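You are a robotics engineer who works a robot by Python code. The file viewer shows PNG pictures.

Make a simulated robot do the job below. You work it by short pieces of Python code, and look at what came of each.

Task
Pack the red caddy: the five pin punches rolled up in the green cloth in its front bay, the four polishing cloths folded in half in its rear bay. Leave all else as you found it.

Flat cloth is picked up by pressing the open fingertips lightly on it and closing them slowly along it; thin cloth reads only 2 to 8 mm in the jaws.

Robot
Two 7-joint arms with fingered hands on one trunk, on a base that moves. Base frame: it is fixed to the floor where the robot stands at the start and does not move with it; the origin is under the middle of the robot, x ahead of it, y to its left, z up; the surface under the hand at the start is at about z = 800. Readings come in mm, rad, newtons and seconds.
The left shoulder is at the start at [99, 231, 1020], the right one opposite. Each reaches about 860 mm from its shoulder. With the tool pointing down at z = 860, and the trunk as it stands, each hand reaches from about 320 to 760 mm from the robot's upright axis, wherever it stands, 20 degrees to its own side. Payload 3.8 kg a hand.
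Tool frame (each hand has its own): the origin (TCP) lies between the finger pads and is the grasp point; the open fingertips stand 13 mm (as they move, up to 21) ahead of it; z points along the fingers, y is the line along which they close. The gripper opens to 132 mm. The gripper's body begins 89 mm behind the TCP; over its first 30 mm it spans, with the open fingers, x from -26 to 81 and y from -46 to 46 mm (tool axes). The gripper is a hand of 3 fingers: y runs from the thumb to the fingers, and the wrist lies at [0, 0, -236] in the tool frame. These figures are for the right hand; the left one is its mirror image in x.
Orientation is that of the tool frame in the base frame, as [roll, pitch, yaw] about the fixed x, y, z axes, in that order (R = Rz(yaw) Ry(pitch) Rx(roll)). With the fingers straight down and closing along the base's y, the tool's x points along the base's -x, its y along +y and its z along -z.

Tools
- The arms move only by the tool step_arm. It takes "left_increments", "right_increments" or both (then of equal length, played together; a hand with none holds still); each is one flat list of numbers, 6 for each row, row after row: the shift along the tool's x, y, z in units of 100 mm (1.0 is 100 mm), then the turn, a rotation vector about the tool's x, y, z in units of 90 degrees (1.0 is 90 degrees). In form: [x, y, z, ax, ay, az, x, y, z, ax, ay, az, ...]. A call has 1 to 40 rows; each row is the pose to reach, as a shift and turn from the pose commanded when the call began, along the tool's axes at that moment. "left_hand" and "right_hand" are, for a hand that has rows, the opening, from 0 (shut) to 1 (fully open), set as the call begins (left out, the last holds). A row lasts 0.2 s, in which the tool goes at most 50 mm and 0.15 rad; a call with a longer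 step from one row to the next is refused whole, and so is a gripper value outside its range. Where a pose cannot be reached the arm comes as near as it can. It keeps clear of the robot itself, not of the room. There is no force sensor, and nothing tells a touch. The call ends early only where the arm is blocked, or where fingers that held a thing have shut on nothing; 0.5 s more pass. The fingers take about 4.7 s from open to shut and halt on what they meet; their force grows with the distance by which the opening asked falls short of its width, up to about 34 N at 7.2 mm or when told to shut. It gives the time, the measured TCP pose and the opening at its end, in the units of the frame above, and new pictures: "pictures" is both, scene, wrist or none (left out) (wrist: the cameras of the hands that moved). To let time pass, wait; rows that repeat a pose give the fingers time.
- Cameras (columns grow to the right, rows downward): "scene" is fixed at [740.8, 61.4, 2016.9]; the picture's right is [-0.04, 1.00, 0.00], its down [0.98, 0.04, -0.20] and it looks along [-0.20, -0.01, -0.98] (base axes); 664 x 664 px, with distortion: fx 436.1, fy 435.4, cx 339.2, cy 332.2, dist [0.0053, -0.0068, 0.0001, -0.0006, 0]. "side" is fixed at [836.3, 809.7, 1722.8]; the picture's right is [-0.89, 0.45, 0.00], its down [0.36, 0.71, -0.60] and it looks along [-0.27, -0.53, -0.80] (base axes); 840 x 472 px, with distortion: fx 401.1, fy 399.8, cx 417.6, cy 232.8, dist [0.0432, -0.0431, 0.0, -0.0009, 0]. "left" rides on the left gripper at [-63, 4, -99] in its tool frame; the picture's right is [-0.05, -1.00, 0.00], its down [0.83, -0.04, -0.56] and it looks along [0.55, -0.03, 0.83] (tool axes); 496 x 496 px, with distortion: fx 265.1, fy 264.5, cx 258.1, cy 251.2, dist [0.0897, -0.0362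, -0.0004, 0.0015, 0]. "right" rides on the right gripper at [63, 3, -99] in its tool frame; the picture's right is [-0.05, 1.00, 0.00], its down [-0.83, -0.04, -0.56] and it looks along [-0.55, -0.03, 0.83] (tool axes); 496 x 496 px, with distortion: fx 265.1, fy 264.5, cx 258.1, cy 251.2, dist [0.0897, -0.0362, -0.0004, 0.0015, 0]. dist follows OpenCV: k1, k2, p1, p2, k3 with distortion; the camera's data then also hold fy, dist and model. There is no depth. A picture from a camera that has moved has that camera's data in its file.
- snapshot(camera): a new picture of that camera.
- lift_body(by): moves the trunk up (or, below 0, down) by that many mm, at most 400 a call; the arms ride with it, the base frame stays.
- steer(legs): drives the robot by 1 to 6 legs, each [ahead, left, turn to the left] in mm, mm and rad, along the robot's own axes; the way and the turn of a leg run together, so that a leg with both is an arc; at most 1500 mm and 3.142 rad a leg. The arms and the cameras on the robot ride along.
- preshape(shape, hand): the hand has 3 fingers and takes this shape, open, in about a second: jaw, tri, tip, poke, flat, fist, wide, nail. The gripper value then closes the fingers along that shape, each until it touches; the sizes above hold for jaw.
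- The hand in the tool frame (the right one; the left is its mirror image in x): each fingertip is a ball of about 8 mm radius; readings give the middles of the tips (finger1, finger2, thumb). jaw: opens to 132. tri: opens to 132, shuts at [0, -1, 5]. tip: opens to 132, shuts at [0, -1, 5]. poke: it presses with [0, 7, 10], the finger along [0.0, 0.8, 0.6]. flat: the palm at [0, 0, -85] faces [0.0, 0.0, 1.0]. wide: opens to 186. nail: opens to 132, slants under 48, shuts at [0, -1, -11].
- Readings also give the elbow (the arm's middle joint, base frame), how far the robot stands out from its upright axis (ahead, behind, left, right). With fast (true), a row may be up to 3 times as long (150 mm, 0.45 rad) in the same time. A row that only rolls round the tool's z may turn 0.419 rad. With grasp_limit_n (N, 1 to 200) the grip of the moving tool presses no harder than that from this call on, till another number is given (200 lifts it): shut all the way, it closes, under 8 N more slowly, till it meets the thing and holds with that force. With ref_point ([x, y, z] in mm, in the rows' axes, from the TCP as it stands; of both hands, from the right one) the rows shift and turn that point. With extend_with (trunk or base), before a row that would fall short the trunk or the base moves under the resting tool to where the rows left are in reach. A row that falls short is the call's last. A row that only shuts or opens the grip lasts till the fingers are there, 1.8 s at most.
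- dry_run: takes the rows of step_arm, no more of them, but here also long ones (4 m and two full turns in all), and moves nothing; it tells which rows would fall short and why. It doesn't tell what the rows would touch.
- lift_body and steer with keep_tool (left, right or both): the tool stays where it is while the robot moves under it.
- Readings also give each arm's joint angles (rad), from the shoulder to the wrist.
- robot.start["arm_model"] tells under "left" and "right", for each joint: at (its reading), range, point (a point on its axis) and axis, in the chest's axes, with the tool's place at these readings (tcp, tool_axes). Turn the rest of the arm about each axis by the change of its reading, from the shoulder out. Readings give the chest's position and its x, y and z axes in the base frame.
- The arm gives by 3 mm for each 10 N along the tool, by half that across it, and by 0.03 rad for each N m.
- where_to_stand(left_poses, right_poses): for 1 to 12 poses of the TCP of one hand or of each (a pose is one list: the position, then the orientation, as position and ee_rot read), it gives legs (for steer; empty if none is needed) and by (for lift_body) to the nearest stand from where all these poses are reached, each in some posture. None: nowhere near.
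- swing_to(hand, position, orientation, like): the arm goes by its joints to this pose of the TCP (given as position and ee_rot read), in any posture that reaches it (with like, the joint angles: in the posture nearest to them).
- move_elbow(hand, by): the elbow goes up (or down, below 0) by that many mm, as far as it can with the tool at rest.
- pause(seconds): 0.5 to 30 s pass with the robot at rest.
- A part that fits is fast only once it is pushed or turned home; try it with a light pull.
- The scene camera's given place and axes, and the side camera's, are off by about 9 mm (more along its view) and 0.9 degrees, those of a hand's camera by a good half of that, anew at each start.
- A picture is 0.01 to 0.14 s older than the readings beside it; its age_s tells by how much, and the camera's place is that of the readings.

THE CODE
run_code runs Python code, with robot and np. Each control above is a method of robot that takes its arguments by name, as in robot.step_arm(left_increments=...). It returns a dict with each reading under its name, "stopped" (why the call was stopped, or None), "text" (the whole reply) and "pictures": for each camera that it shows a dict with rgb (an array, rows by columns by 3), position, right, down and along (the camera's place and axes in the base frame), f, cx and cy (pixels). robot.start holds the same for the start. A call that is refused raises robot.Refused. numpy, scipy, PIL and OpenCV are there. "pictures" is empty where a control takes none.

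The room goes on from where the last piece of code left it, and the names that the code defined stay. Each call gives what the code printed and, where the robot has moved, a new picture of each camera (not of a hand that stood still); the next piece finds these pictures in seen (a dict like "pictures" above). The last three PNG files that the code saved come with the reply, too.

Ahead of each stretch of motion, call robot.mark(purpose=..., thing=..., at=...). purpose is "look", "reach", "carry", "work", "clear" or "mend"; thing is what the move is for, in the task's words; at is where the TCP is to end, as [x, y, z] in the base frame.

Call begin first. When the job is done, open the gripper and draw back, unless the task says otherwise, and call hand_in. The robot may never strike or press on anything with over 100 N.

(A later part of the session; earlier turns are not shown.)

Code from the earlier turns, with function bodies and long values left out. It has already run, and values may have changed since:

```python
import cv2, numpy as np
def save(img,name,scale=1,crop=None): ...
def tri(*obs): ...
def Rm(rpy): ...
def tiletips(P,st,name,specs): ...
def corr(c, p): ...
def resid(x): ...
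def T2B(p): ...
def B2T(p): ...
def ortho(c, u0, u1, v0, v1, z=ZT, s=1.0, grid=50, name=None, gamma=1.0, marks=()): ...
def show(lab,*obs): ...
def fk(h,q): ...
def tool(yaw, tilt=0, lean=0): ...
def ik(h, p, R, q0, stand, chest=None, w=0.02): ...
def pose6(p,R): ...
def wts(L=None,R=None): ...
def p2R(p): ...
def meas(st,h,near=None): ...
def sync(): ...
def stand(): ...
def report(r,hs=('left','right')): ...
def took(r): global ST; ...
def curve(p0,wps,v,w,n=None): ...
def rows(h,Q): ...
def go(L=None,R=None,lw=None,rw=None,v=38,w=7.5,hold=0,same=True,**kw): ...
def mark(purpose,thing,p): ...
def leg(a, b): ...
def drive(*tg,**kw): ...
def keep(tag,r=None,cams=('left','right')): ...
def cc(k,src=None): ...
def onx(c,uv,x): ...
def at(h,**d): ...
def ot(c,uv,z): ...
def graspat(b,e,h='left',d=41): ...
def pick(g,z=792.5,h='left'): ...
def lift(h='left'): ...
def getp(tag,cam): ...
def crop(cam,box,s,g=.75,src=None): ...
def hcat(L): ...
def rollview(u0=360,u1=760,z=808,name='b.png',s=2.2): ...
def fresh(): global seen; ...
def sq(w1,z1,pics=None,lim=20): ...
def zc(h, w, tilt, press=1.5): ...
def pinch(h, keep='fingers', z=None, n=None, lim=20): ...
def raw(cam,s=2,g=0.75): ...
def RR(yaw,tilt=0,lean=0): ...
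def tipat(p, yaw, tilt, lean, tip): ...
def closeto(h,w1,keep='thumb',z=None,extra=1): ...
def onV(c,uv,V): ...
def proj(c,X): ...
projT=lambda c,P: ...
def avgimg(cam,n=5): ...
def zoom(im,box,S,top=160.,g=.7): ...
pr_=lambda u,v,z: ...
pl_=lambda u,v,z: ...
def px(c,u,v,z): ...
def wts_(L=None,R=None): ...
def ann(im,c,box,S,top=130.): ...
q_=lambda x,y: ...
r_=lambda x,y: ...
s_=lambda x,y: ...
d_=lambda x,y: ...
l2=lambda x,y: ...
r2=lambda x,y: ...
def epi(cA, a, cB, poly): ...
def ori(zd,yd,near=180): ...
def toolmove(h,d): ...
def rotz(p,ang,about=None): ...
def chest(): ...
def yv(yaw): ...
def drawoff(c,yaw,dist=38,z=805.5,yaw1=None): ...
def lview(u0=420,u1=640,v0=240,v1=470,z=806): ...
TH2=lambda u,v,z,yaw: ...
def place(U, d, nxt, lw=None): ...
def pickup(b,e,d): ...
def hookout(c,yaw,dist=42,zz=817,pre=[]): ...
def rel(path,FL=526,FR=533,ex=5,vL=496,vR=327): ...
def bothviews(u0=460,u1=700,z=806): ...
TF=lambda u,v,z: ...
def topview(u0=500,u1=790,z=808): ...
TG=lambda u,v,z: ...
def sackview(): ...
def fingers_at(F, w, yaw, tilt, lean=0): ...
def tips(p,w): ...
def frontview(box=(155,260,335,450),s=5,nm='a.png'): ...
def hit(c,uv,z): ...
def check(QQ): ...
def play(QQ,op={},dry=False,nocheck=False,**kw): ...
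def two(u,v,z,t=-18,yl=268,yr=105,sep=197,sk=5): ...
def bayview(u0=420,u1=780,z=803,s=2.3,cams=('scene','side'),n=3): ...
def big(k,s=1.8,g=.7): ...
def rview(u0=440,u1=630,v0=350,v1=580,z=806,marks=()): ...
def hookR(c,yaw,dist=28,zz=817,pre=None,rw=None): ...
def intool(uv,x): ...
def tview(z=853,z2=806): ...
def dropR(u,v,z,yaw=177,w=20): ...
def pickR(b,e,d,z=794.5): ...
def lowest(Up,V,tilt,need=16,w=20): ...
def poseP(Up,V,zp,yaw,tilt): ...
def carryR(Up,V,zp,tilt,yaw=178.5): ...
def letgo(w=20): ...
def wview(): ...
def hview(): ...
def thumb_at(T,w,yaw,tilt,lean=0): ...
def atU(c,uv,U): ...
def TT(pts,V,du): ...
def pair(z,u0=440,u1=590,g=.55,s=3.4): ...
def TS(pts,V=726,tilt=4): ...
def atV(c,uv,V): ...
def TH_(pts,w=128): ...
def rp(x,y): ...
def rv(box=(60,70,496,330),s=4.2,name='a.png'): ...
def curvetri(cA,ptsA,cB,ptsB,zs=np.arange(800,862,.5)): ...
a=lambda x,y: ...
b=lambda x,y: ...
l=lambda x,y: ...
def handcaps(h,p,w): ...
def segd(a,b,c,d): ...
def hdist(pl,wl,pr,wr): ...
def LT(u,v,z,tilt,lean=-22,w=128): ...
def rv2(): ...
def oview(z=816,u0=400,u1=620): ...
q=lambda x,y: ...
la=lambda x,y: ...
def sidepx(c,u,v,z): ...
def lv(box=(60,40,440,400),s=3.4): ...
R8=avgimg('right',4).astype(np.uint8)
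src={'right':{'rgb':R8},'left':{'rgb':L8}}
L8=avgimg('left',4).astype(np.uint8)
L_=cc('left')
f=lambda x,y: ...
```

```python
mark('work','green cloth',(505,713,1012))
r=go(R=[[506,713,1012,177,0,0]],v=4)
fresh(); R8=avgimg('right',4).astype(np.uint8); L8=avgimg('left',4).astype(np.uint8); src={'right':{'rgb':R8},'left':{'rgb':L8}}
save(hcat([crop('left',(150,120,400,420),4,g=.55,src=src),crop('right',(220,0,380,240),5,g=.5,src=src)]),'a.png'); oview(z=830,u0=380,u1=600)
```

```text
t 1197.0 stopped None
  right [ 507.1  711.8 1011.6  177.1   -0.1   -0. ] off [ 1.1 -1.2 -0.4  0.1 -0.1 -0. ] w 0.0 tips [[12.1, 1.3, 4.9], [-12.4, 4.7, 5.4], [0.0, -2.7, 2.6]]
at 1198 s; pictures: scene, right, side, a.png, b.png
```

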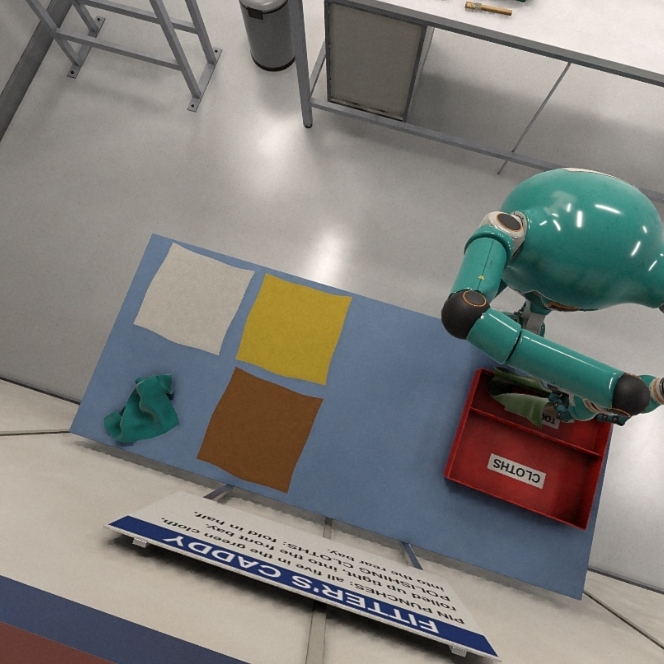

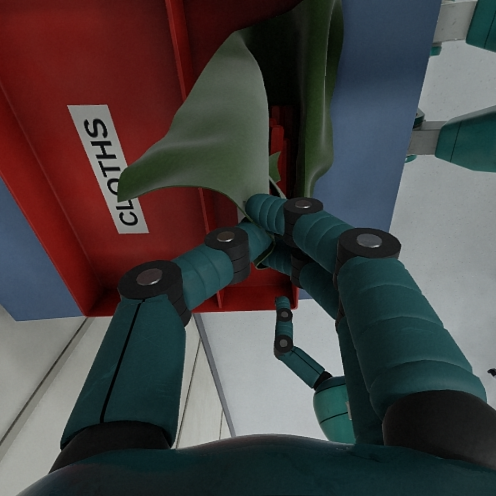

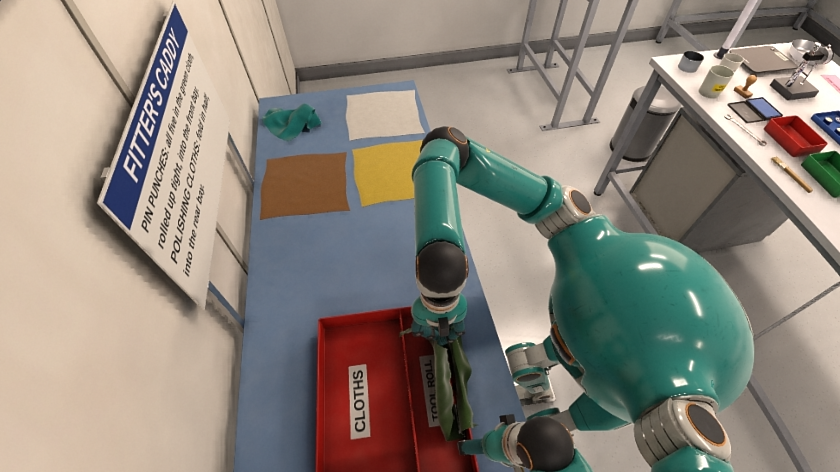

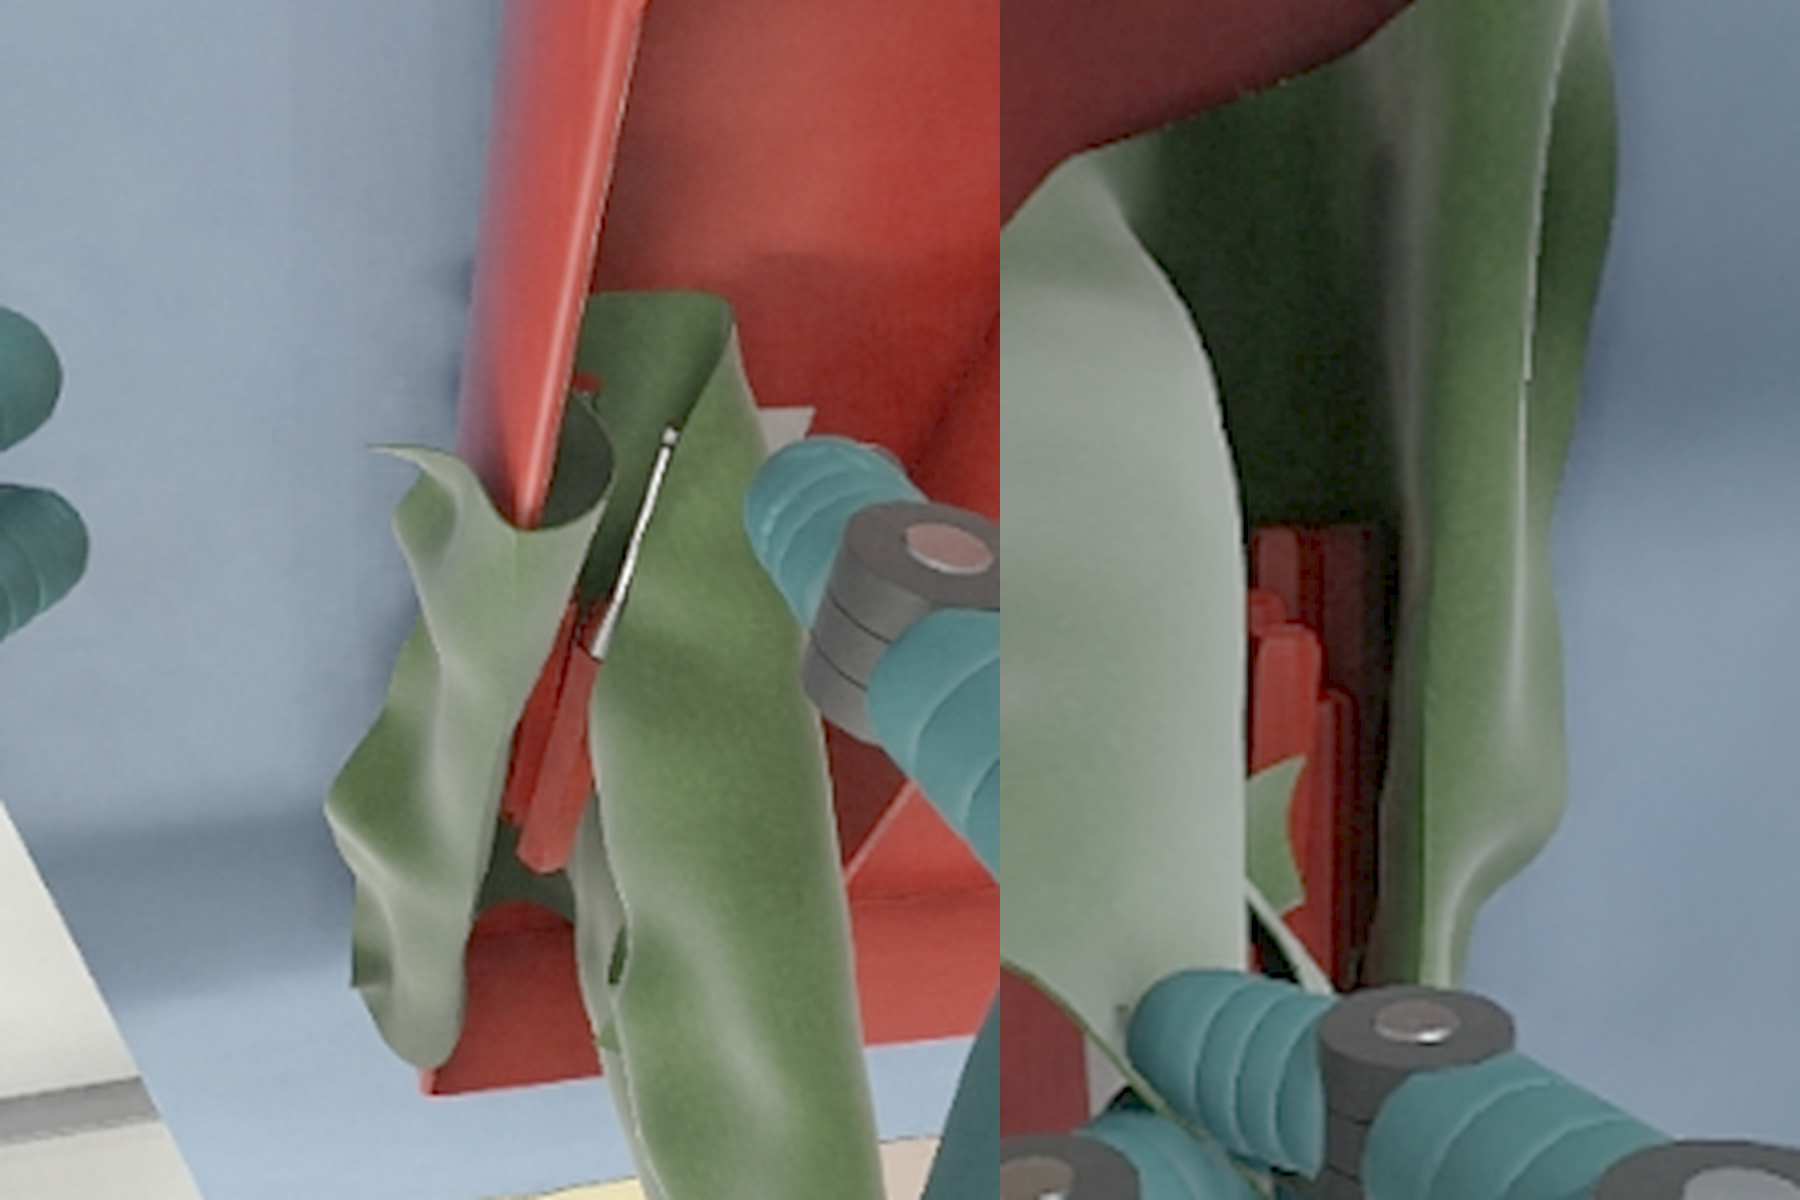

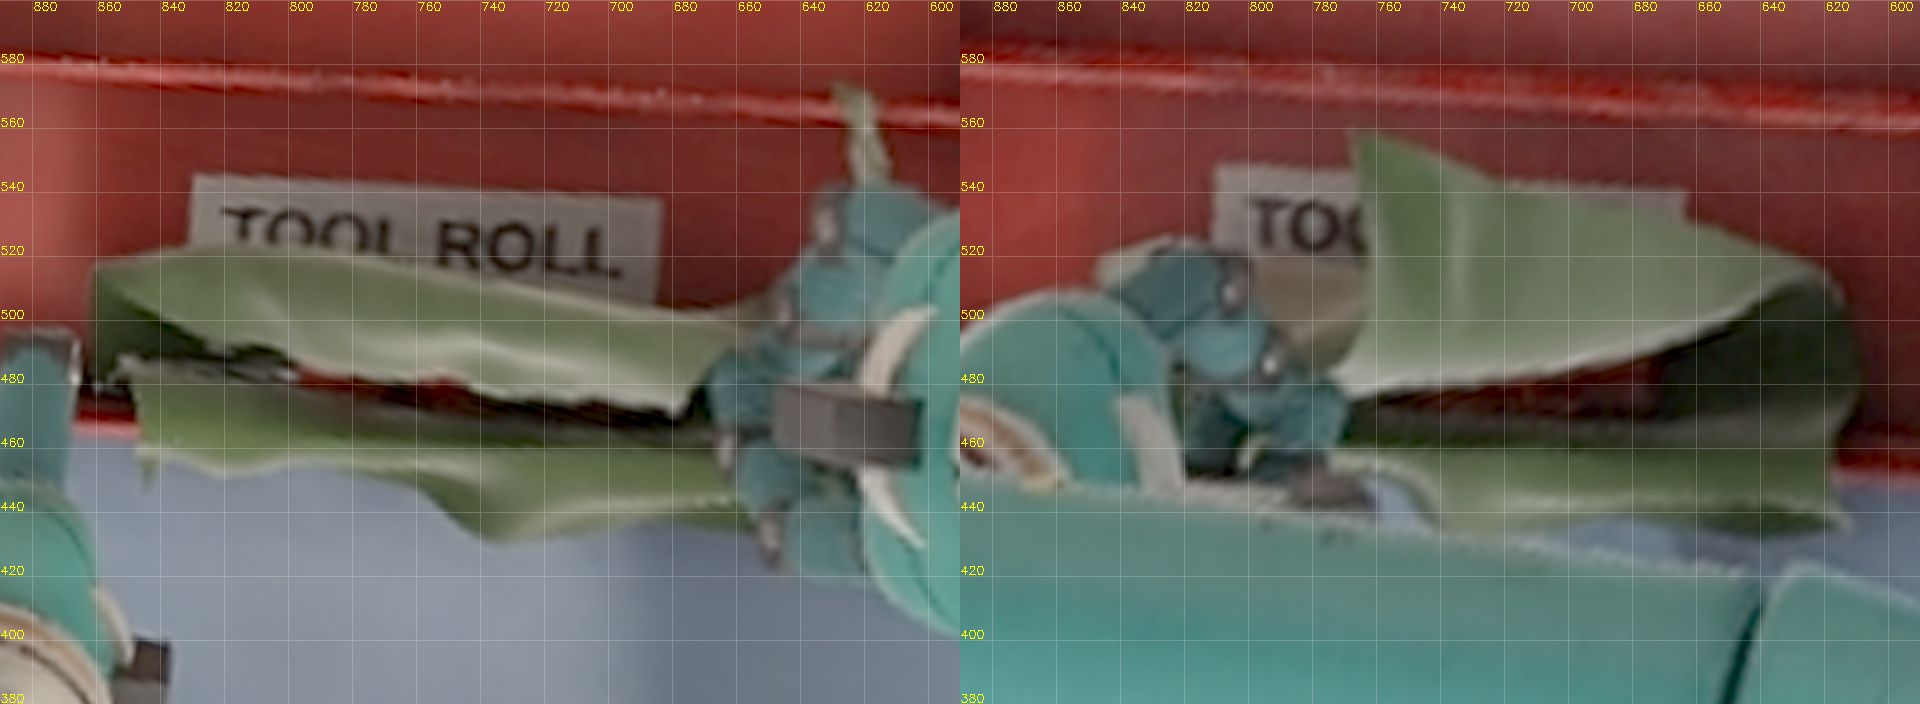

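```python
mark('work','green cloth',(600,722,945))
r=go(R=[[520,715,1002,168,4,0],[560,720,980,150,12,0],[600,724,945,140,20,0]],L=[[470,895,895,177,-4,-12],[520,900,905,177,0,-10],[540,900,905,177,0,-10]],v=14,w=5)
wview()
```

```text
t 1200.8 stopped None
  left [540.5 898.7 905.1 176.8  -0.   -9.9] off [ 0.5 -1.3  0.1 -0.2 -0.   0.1] w 77.8 tips [[-12.2, 46.4, 4.5], [12.5, 46.1, 5.4], [0.1, -48.3, 4.5]]
  right [600.8 722.4 944.1 139.9  20.2   0.1] off [ 0.8 -1.6 -0.9 -0.1  0.2  0.1] w 0.0 tips [[12.1, 1.3, 4.9], [-12.4, 4.7, 5.4], [0.0, -2.7, 2.6]]
at 1201 s; pictures: scene, right, left, side, a.png, b.png
```

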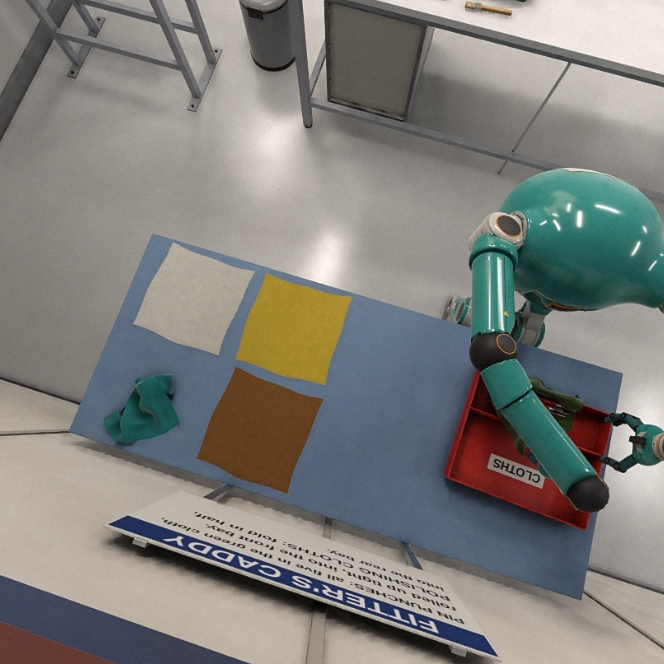

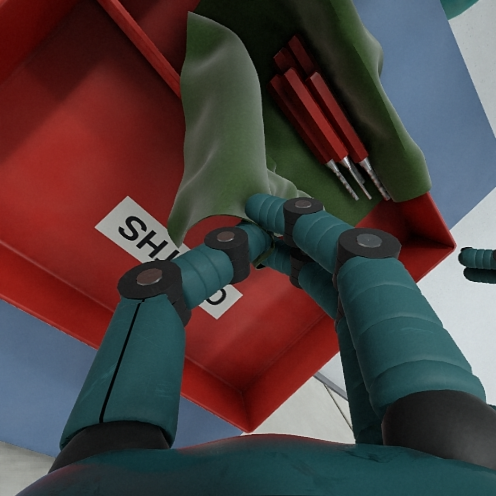

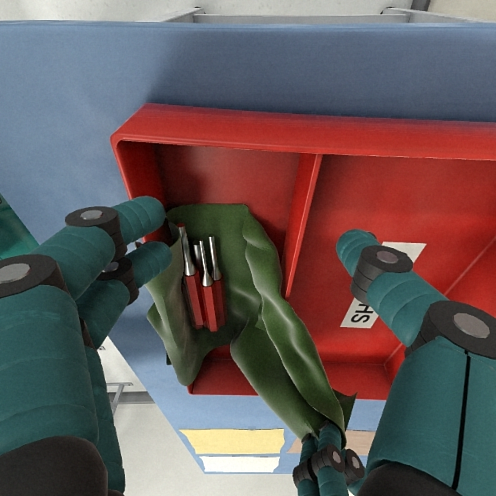

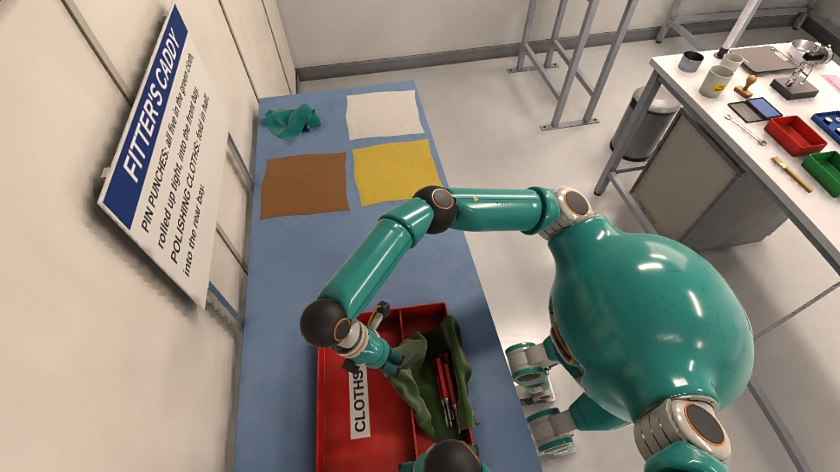

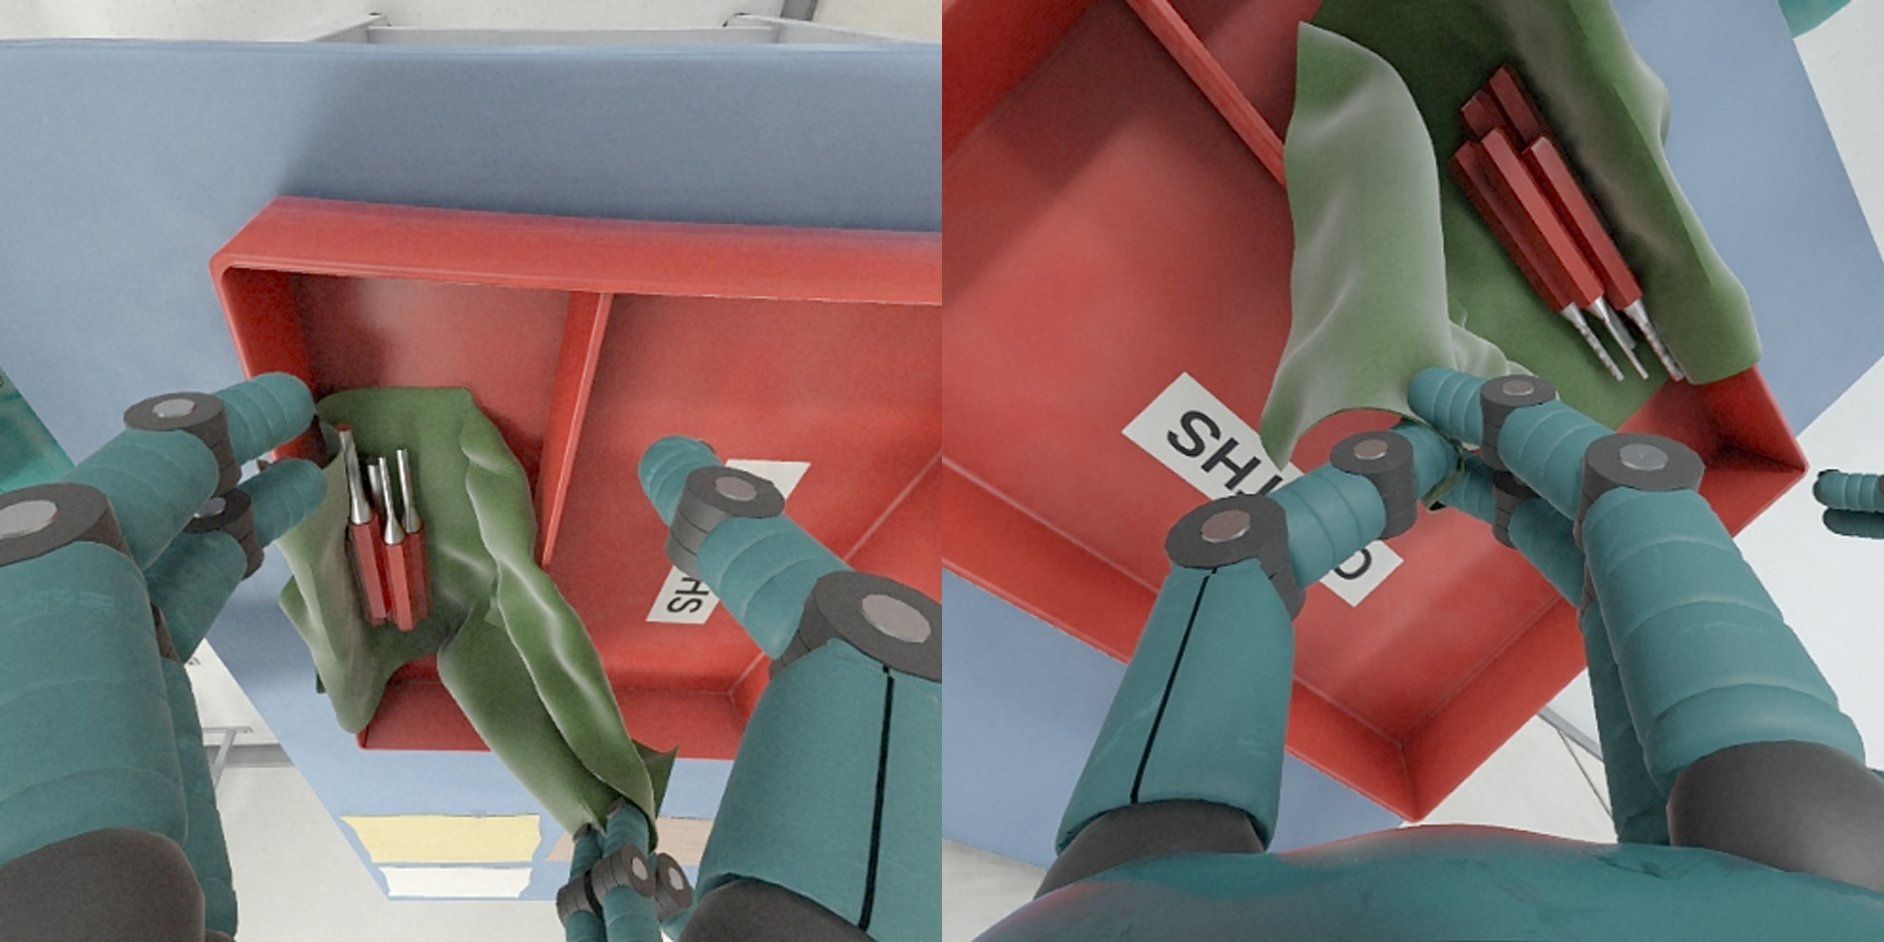

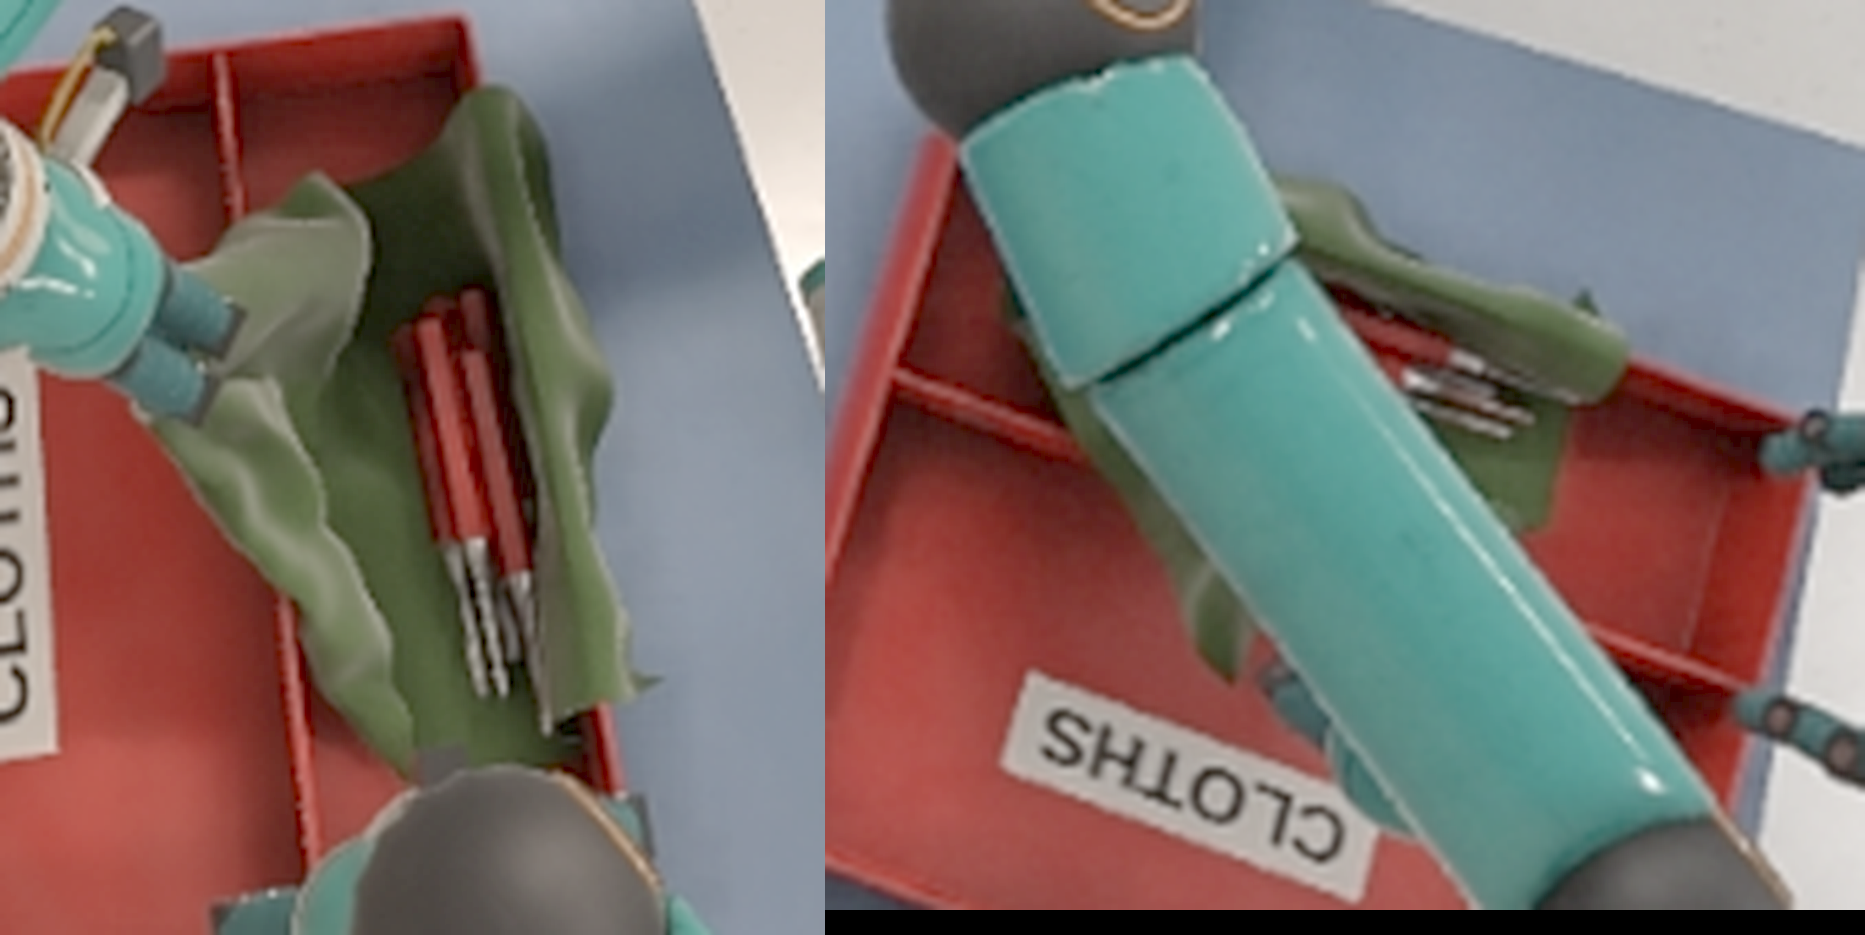

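```python
L8=avgimg('left',8).astype(np.uint8); R8=avgimg('right',8).astype(np.uint8); src={'left':{'rgb':L8},'right':{'rgb':R8}}
save(hcat([crop('left',(135,190,295,400),5,g=.55,src=src),crop('right',(250,20,440,230),5,g=.55,src=src)]),'a.png'); oview(z=822,u0=400,u1=620)
LA=dict(cc('left')); RA=dict(cc('right'))
```

```text
at 1201 s; pictures: a.png, b.png
```

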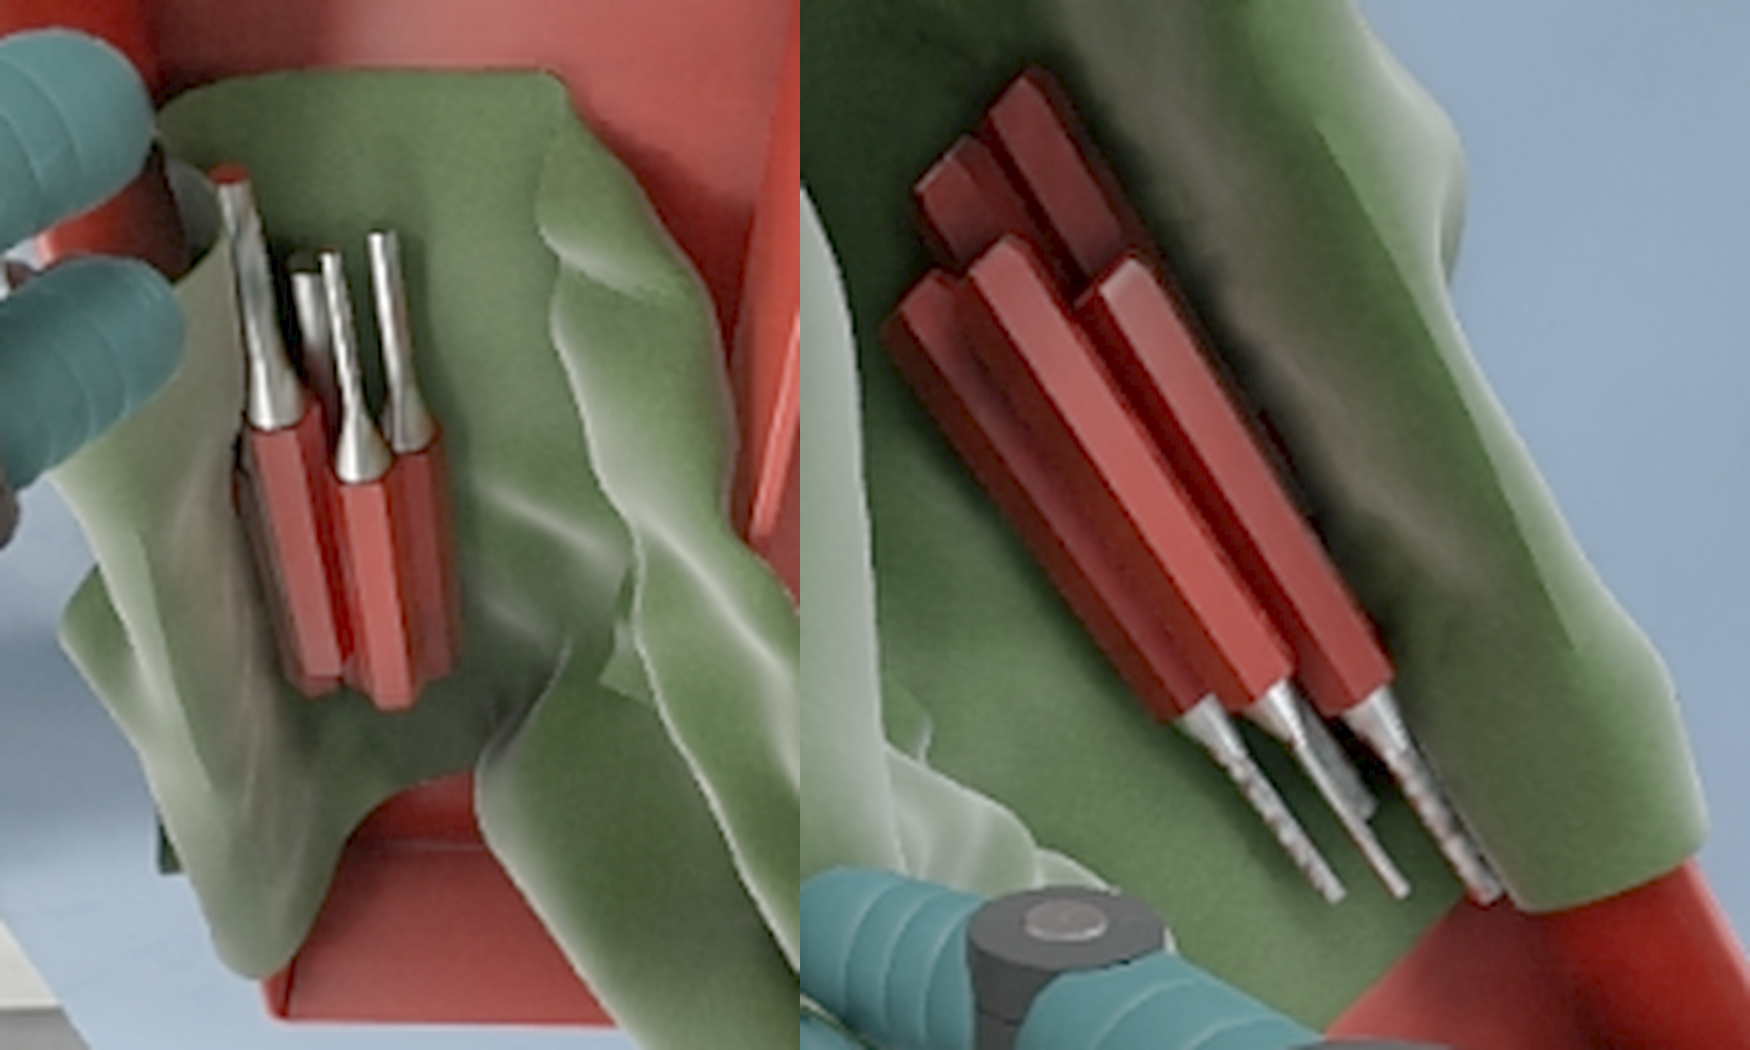

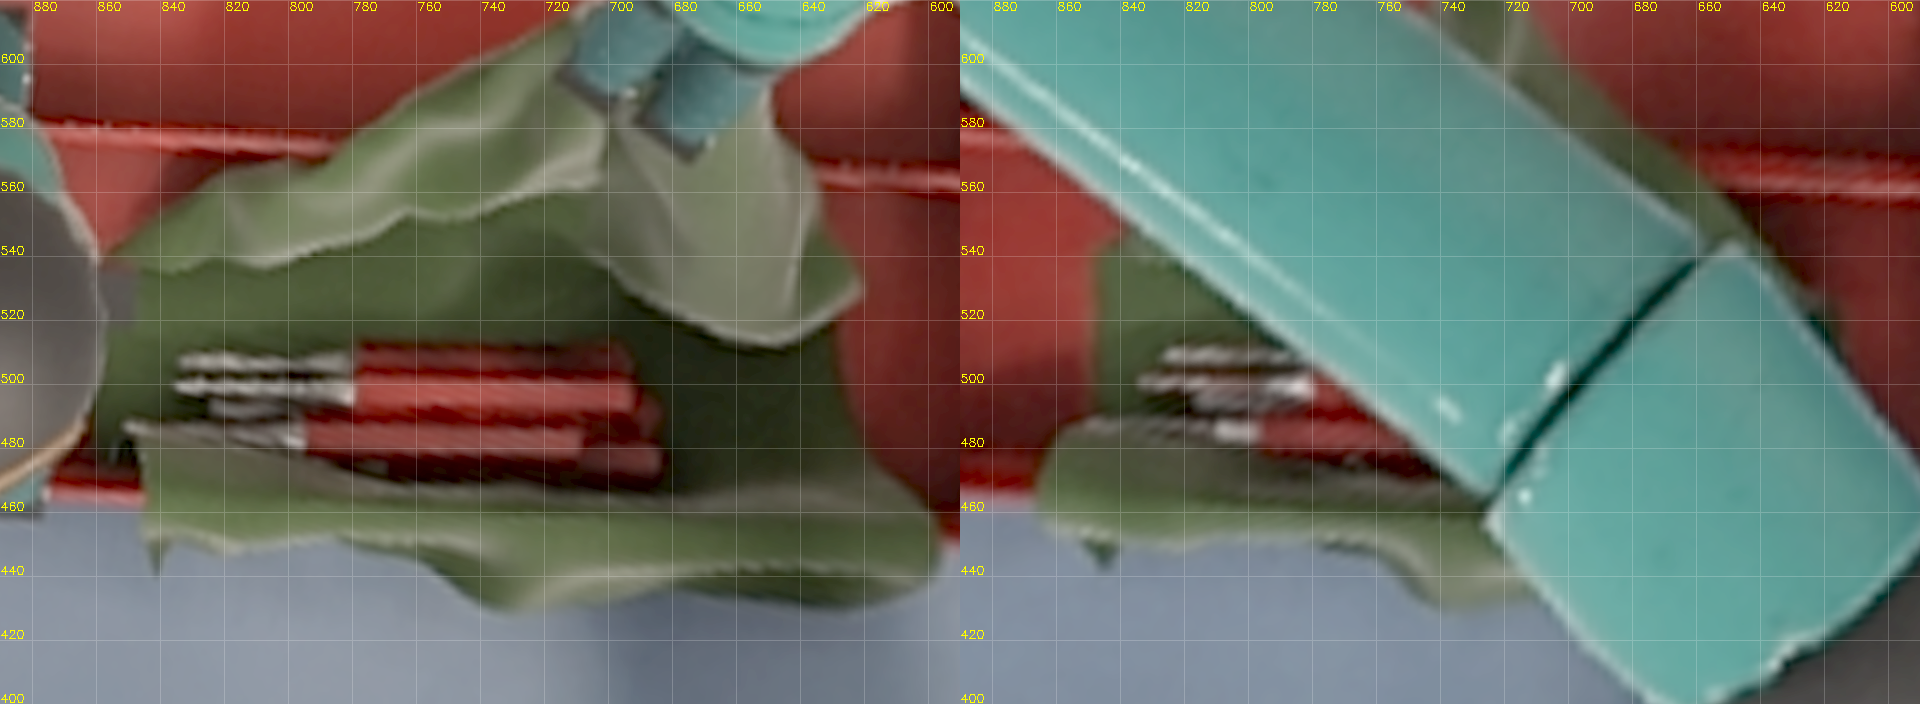

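```python
fl=lambda x,y:(135+x/5,190+y/5); fr=lambda x,y:(250+(x-800)/5,20+y/5)
for nm,a_,b_ in [('tip',fl(232,178),fr(1493,895)),('shoulder top',fl(277,431),fr(1368,692)),('butt top',fl(322,680),fr(1122,268)),('rear upper tip',fl(331,253),fr(1402,893)),('rear upper sh',fl(360,483),fr(1268,690)),('overhang peak',fl(62,625),fr(1463,160))]:
    X,res=tri((LA,a_),(RA,b_)); X=B2T(X); print(nm,X.round(1),res,'left map',ot(LA,a_,X[2]))
print('rim',ot(LA,fl(45,245),852))
print('curled corner',[ot(LA,fl(602,685),z).tolist() for z in (840,860,880,900)])
for u,v in [(552,745),(560,720)]: pass
```

```text
tip [484.4 847.5 822.3] [2.5 2.5] left map [481.8 846.6 822.3]
shoulder top [483.3 792.3 827.3] [3.1 3.1] left map [479.9 790.7 827.3]
butt top [479.  708.9 829.2] [3. 3.] left map [475.8 706.5 829.2]
rear upper tip [497.9 831.5 822.2] [2.8 2.8] left map [495.1 830.5 822.2]
rear upper sh [497.  777.3 827.6] [3.5 3.5] left map [493.3 775.5 827.6]
overhang peak [429.2 736.9 832.1] [2.4 2.4] left map [426.2 734.7 832.1]
rim [465.  858.3 852. ]
curled corner [[539.9, 721.9, 840.0], [540.3, 756.0, 860.0], [540.8, 790.2, 880.0], [541.2, 824.3, 900.0]]
at 1201 s; pictures: none, as the robot has not moved
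```

```python
def LT79(u,v,z,tilt,lean=-20): return thumb_at((u,v,z),79,177,tilt,lean)
WL=[LT79(500,880,880,10,-16),LT79(484,868,845,15),LT79(481.5,864,823,15)]
WR=[[630,724,915,150,24,0],[655,722,885,160,27,0],[668,720,865,170,30,0]]
mark('mend','pin punches',WL[-1])
r=go(L=WL,R=WR,v=14,w=5)
wview()
```

```text
Traceback (most recent call last):
  File "code457", line 5, in <module>
    r=go(L=WL,R=WR,v=14,w=5)
  File "code11", line 57, in go
    return play(QQ,{'left':lw,'right':rw},**kw)
  File "code327", line 9, in play
    if not dry and not nocheck: check(QQ)
                                ~~~~~^^^^
  File "code327", line 6, in check
    if 'every row is in reach' not in r['text']: raise RuntimeError('dry run: '+r['text'][:600])
                                                 ^^^^^^^^^^^^^^^^^^^^^^^^^^^^^^^^^^^^^^^^^^^^^^^
RuntimeError: dry run: right hand would fall short: row 7, 8, 9, 10, 11, 12, 13 (row 7: joint 6 at its end (1 is at the shoulder); short by 9.0 mm and 0.035 rad; no clear posture reaches the last pose from here; it does with the base 100.0 mm ahead and 0.0 to the left; it does with the tool turned by [-0.209, -0.471, 0.052] rad about the base axes; with extend_with the robot looks for a place from which the rows are in reach)
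left fingertips at the last pose, as now bent (base frame): [[612.0, 740.0, 841.0], [607.0, 718.0, 849.0], [697.0, 700.0, 823.0]]
right fingertips at the last pose, as now bent (base frame): [[
at 1201 s; pictures: scene, side
```

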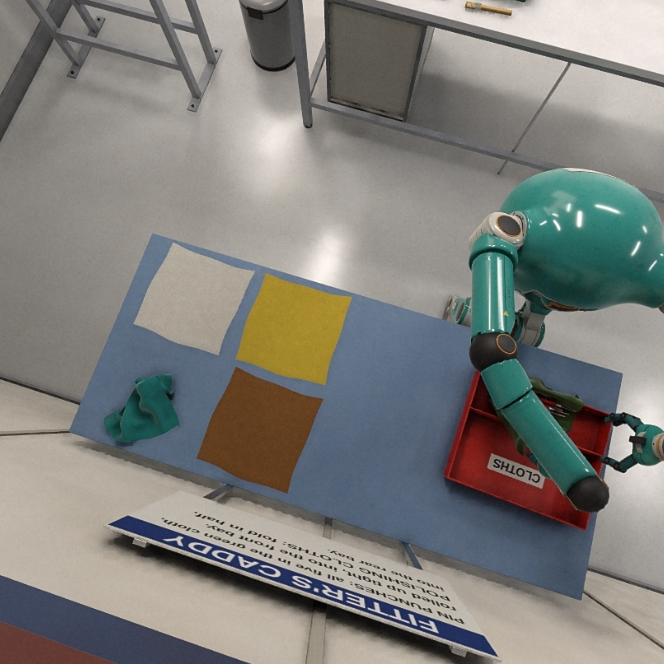

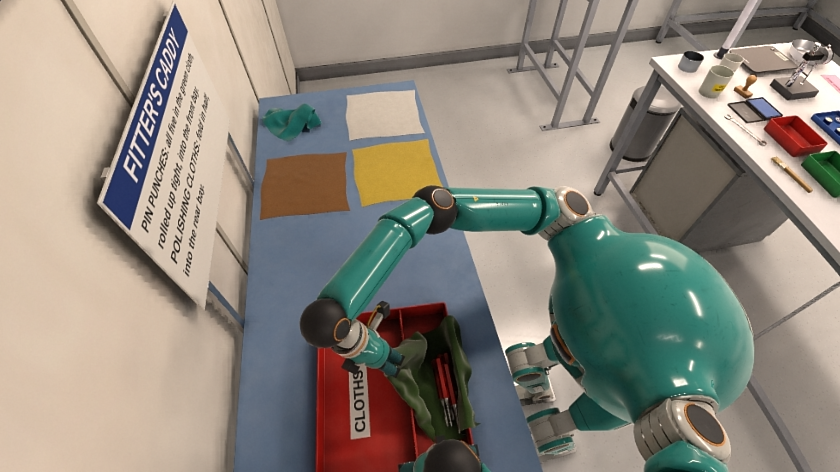

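```python
WR=[[630,724,915,150,16,2],[655,722,885,160,11,4],[668,720,865,170,8,5]]
r=go(L=WL,R=WR,v=14,w=5)
wview()
```

```text
t 1203.8 stopped None
  left [437.1 866.2 838.1 176.9  15.2 -19.8] off [ 0.7 -1.5  0.  -0.1  0.2  0.2] w 77.8 tips [[-12.2, 46.4, 4.5], [12.5, 46.1, 5.4], [0.1, -48.3, 4.5]]
  right [669.1 719.2 864.9 170.    7.9   5.1] off [ 1.1 -0.8 -0.1  0.  -0.1  0.1] w 0.0 tips [[11.5, -0.2, 4.8], [-12.4, 4.7, 5.4], [-0.1, -2.4, 1.9]]
at 1204 s; pictures: scene, right, left, side, a.png, b.png
```

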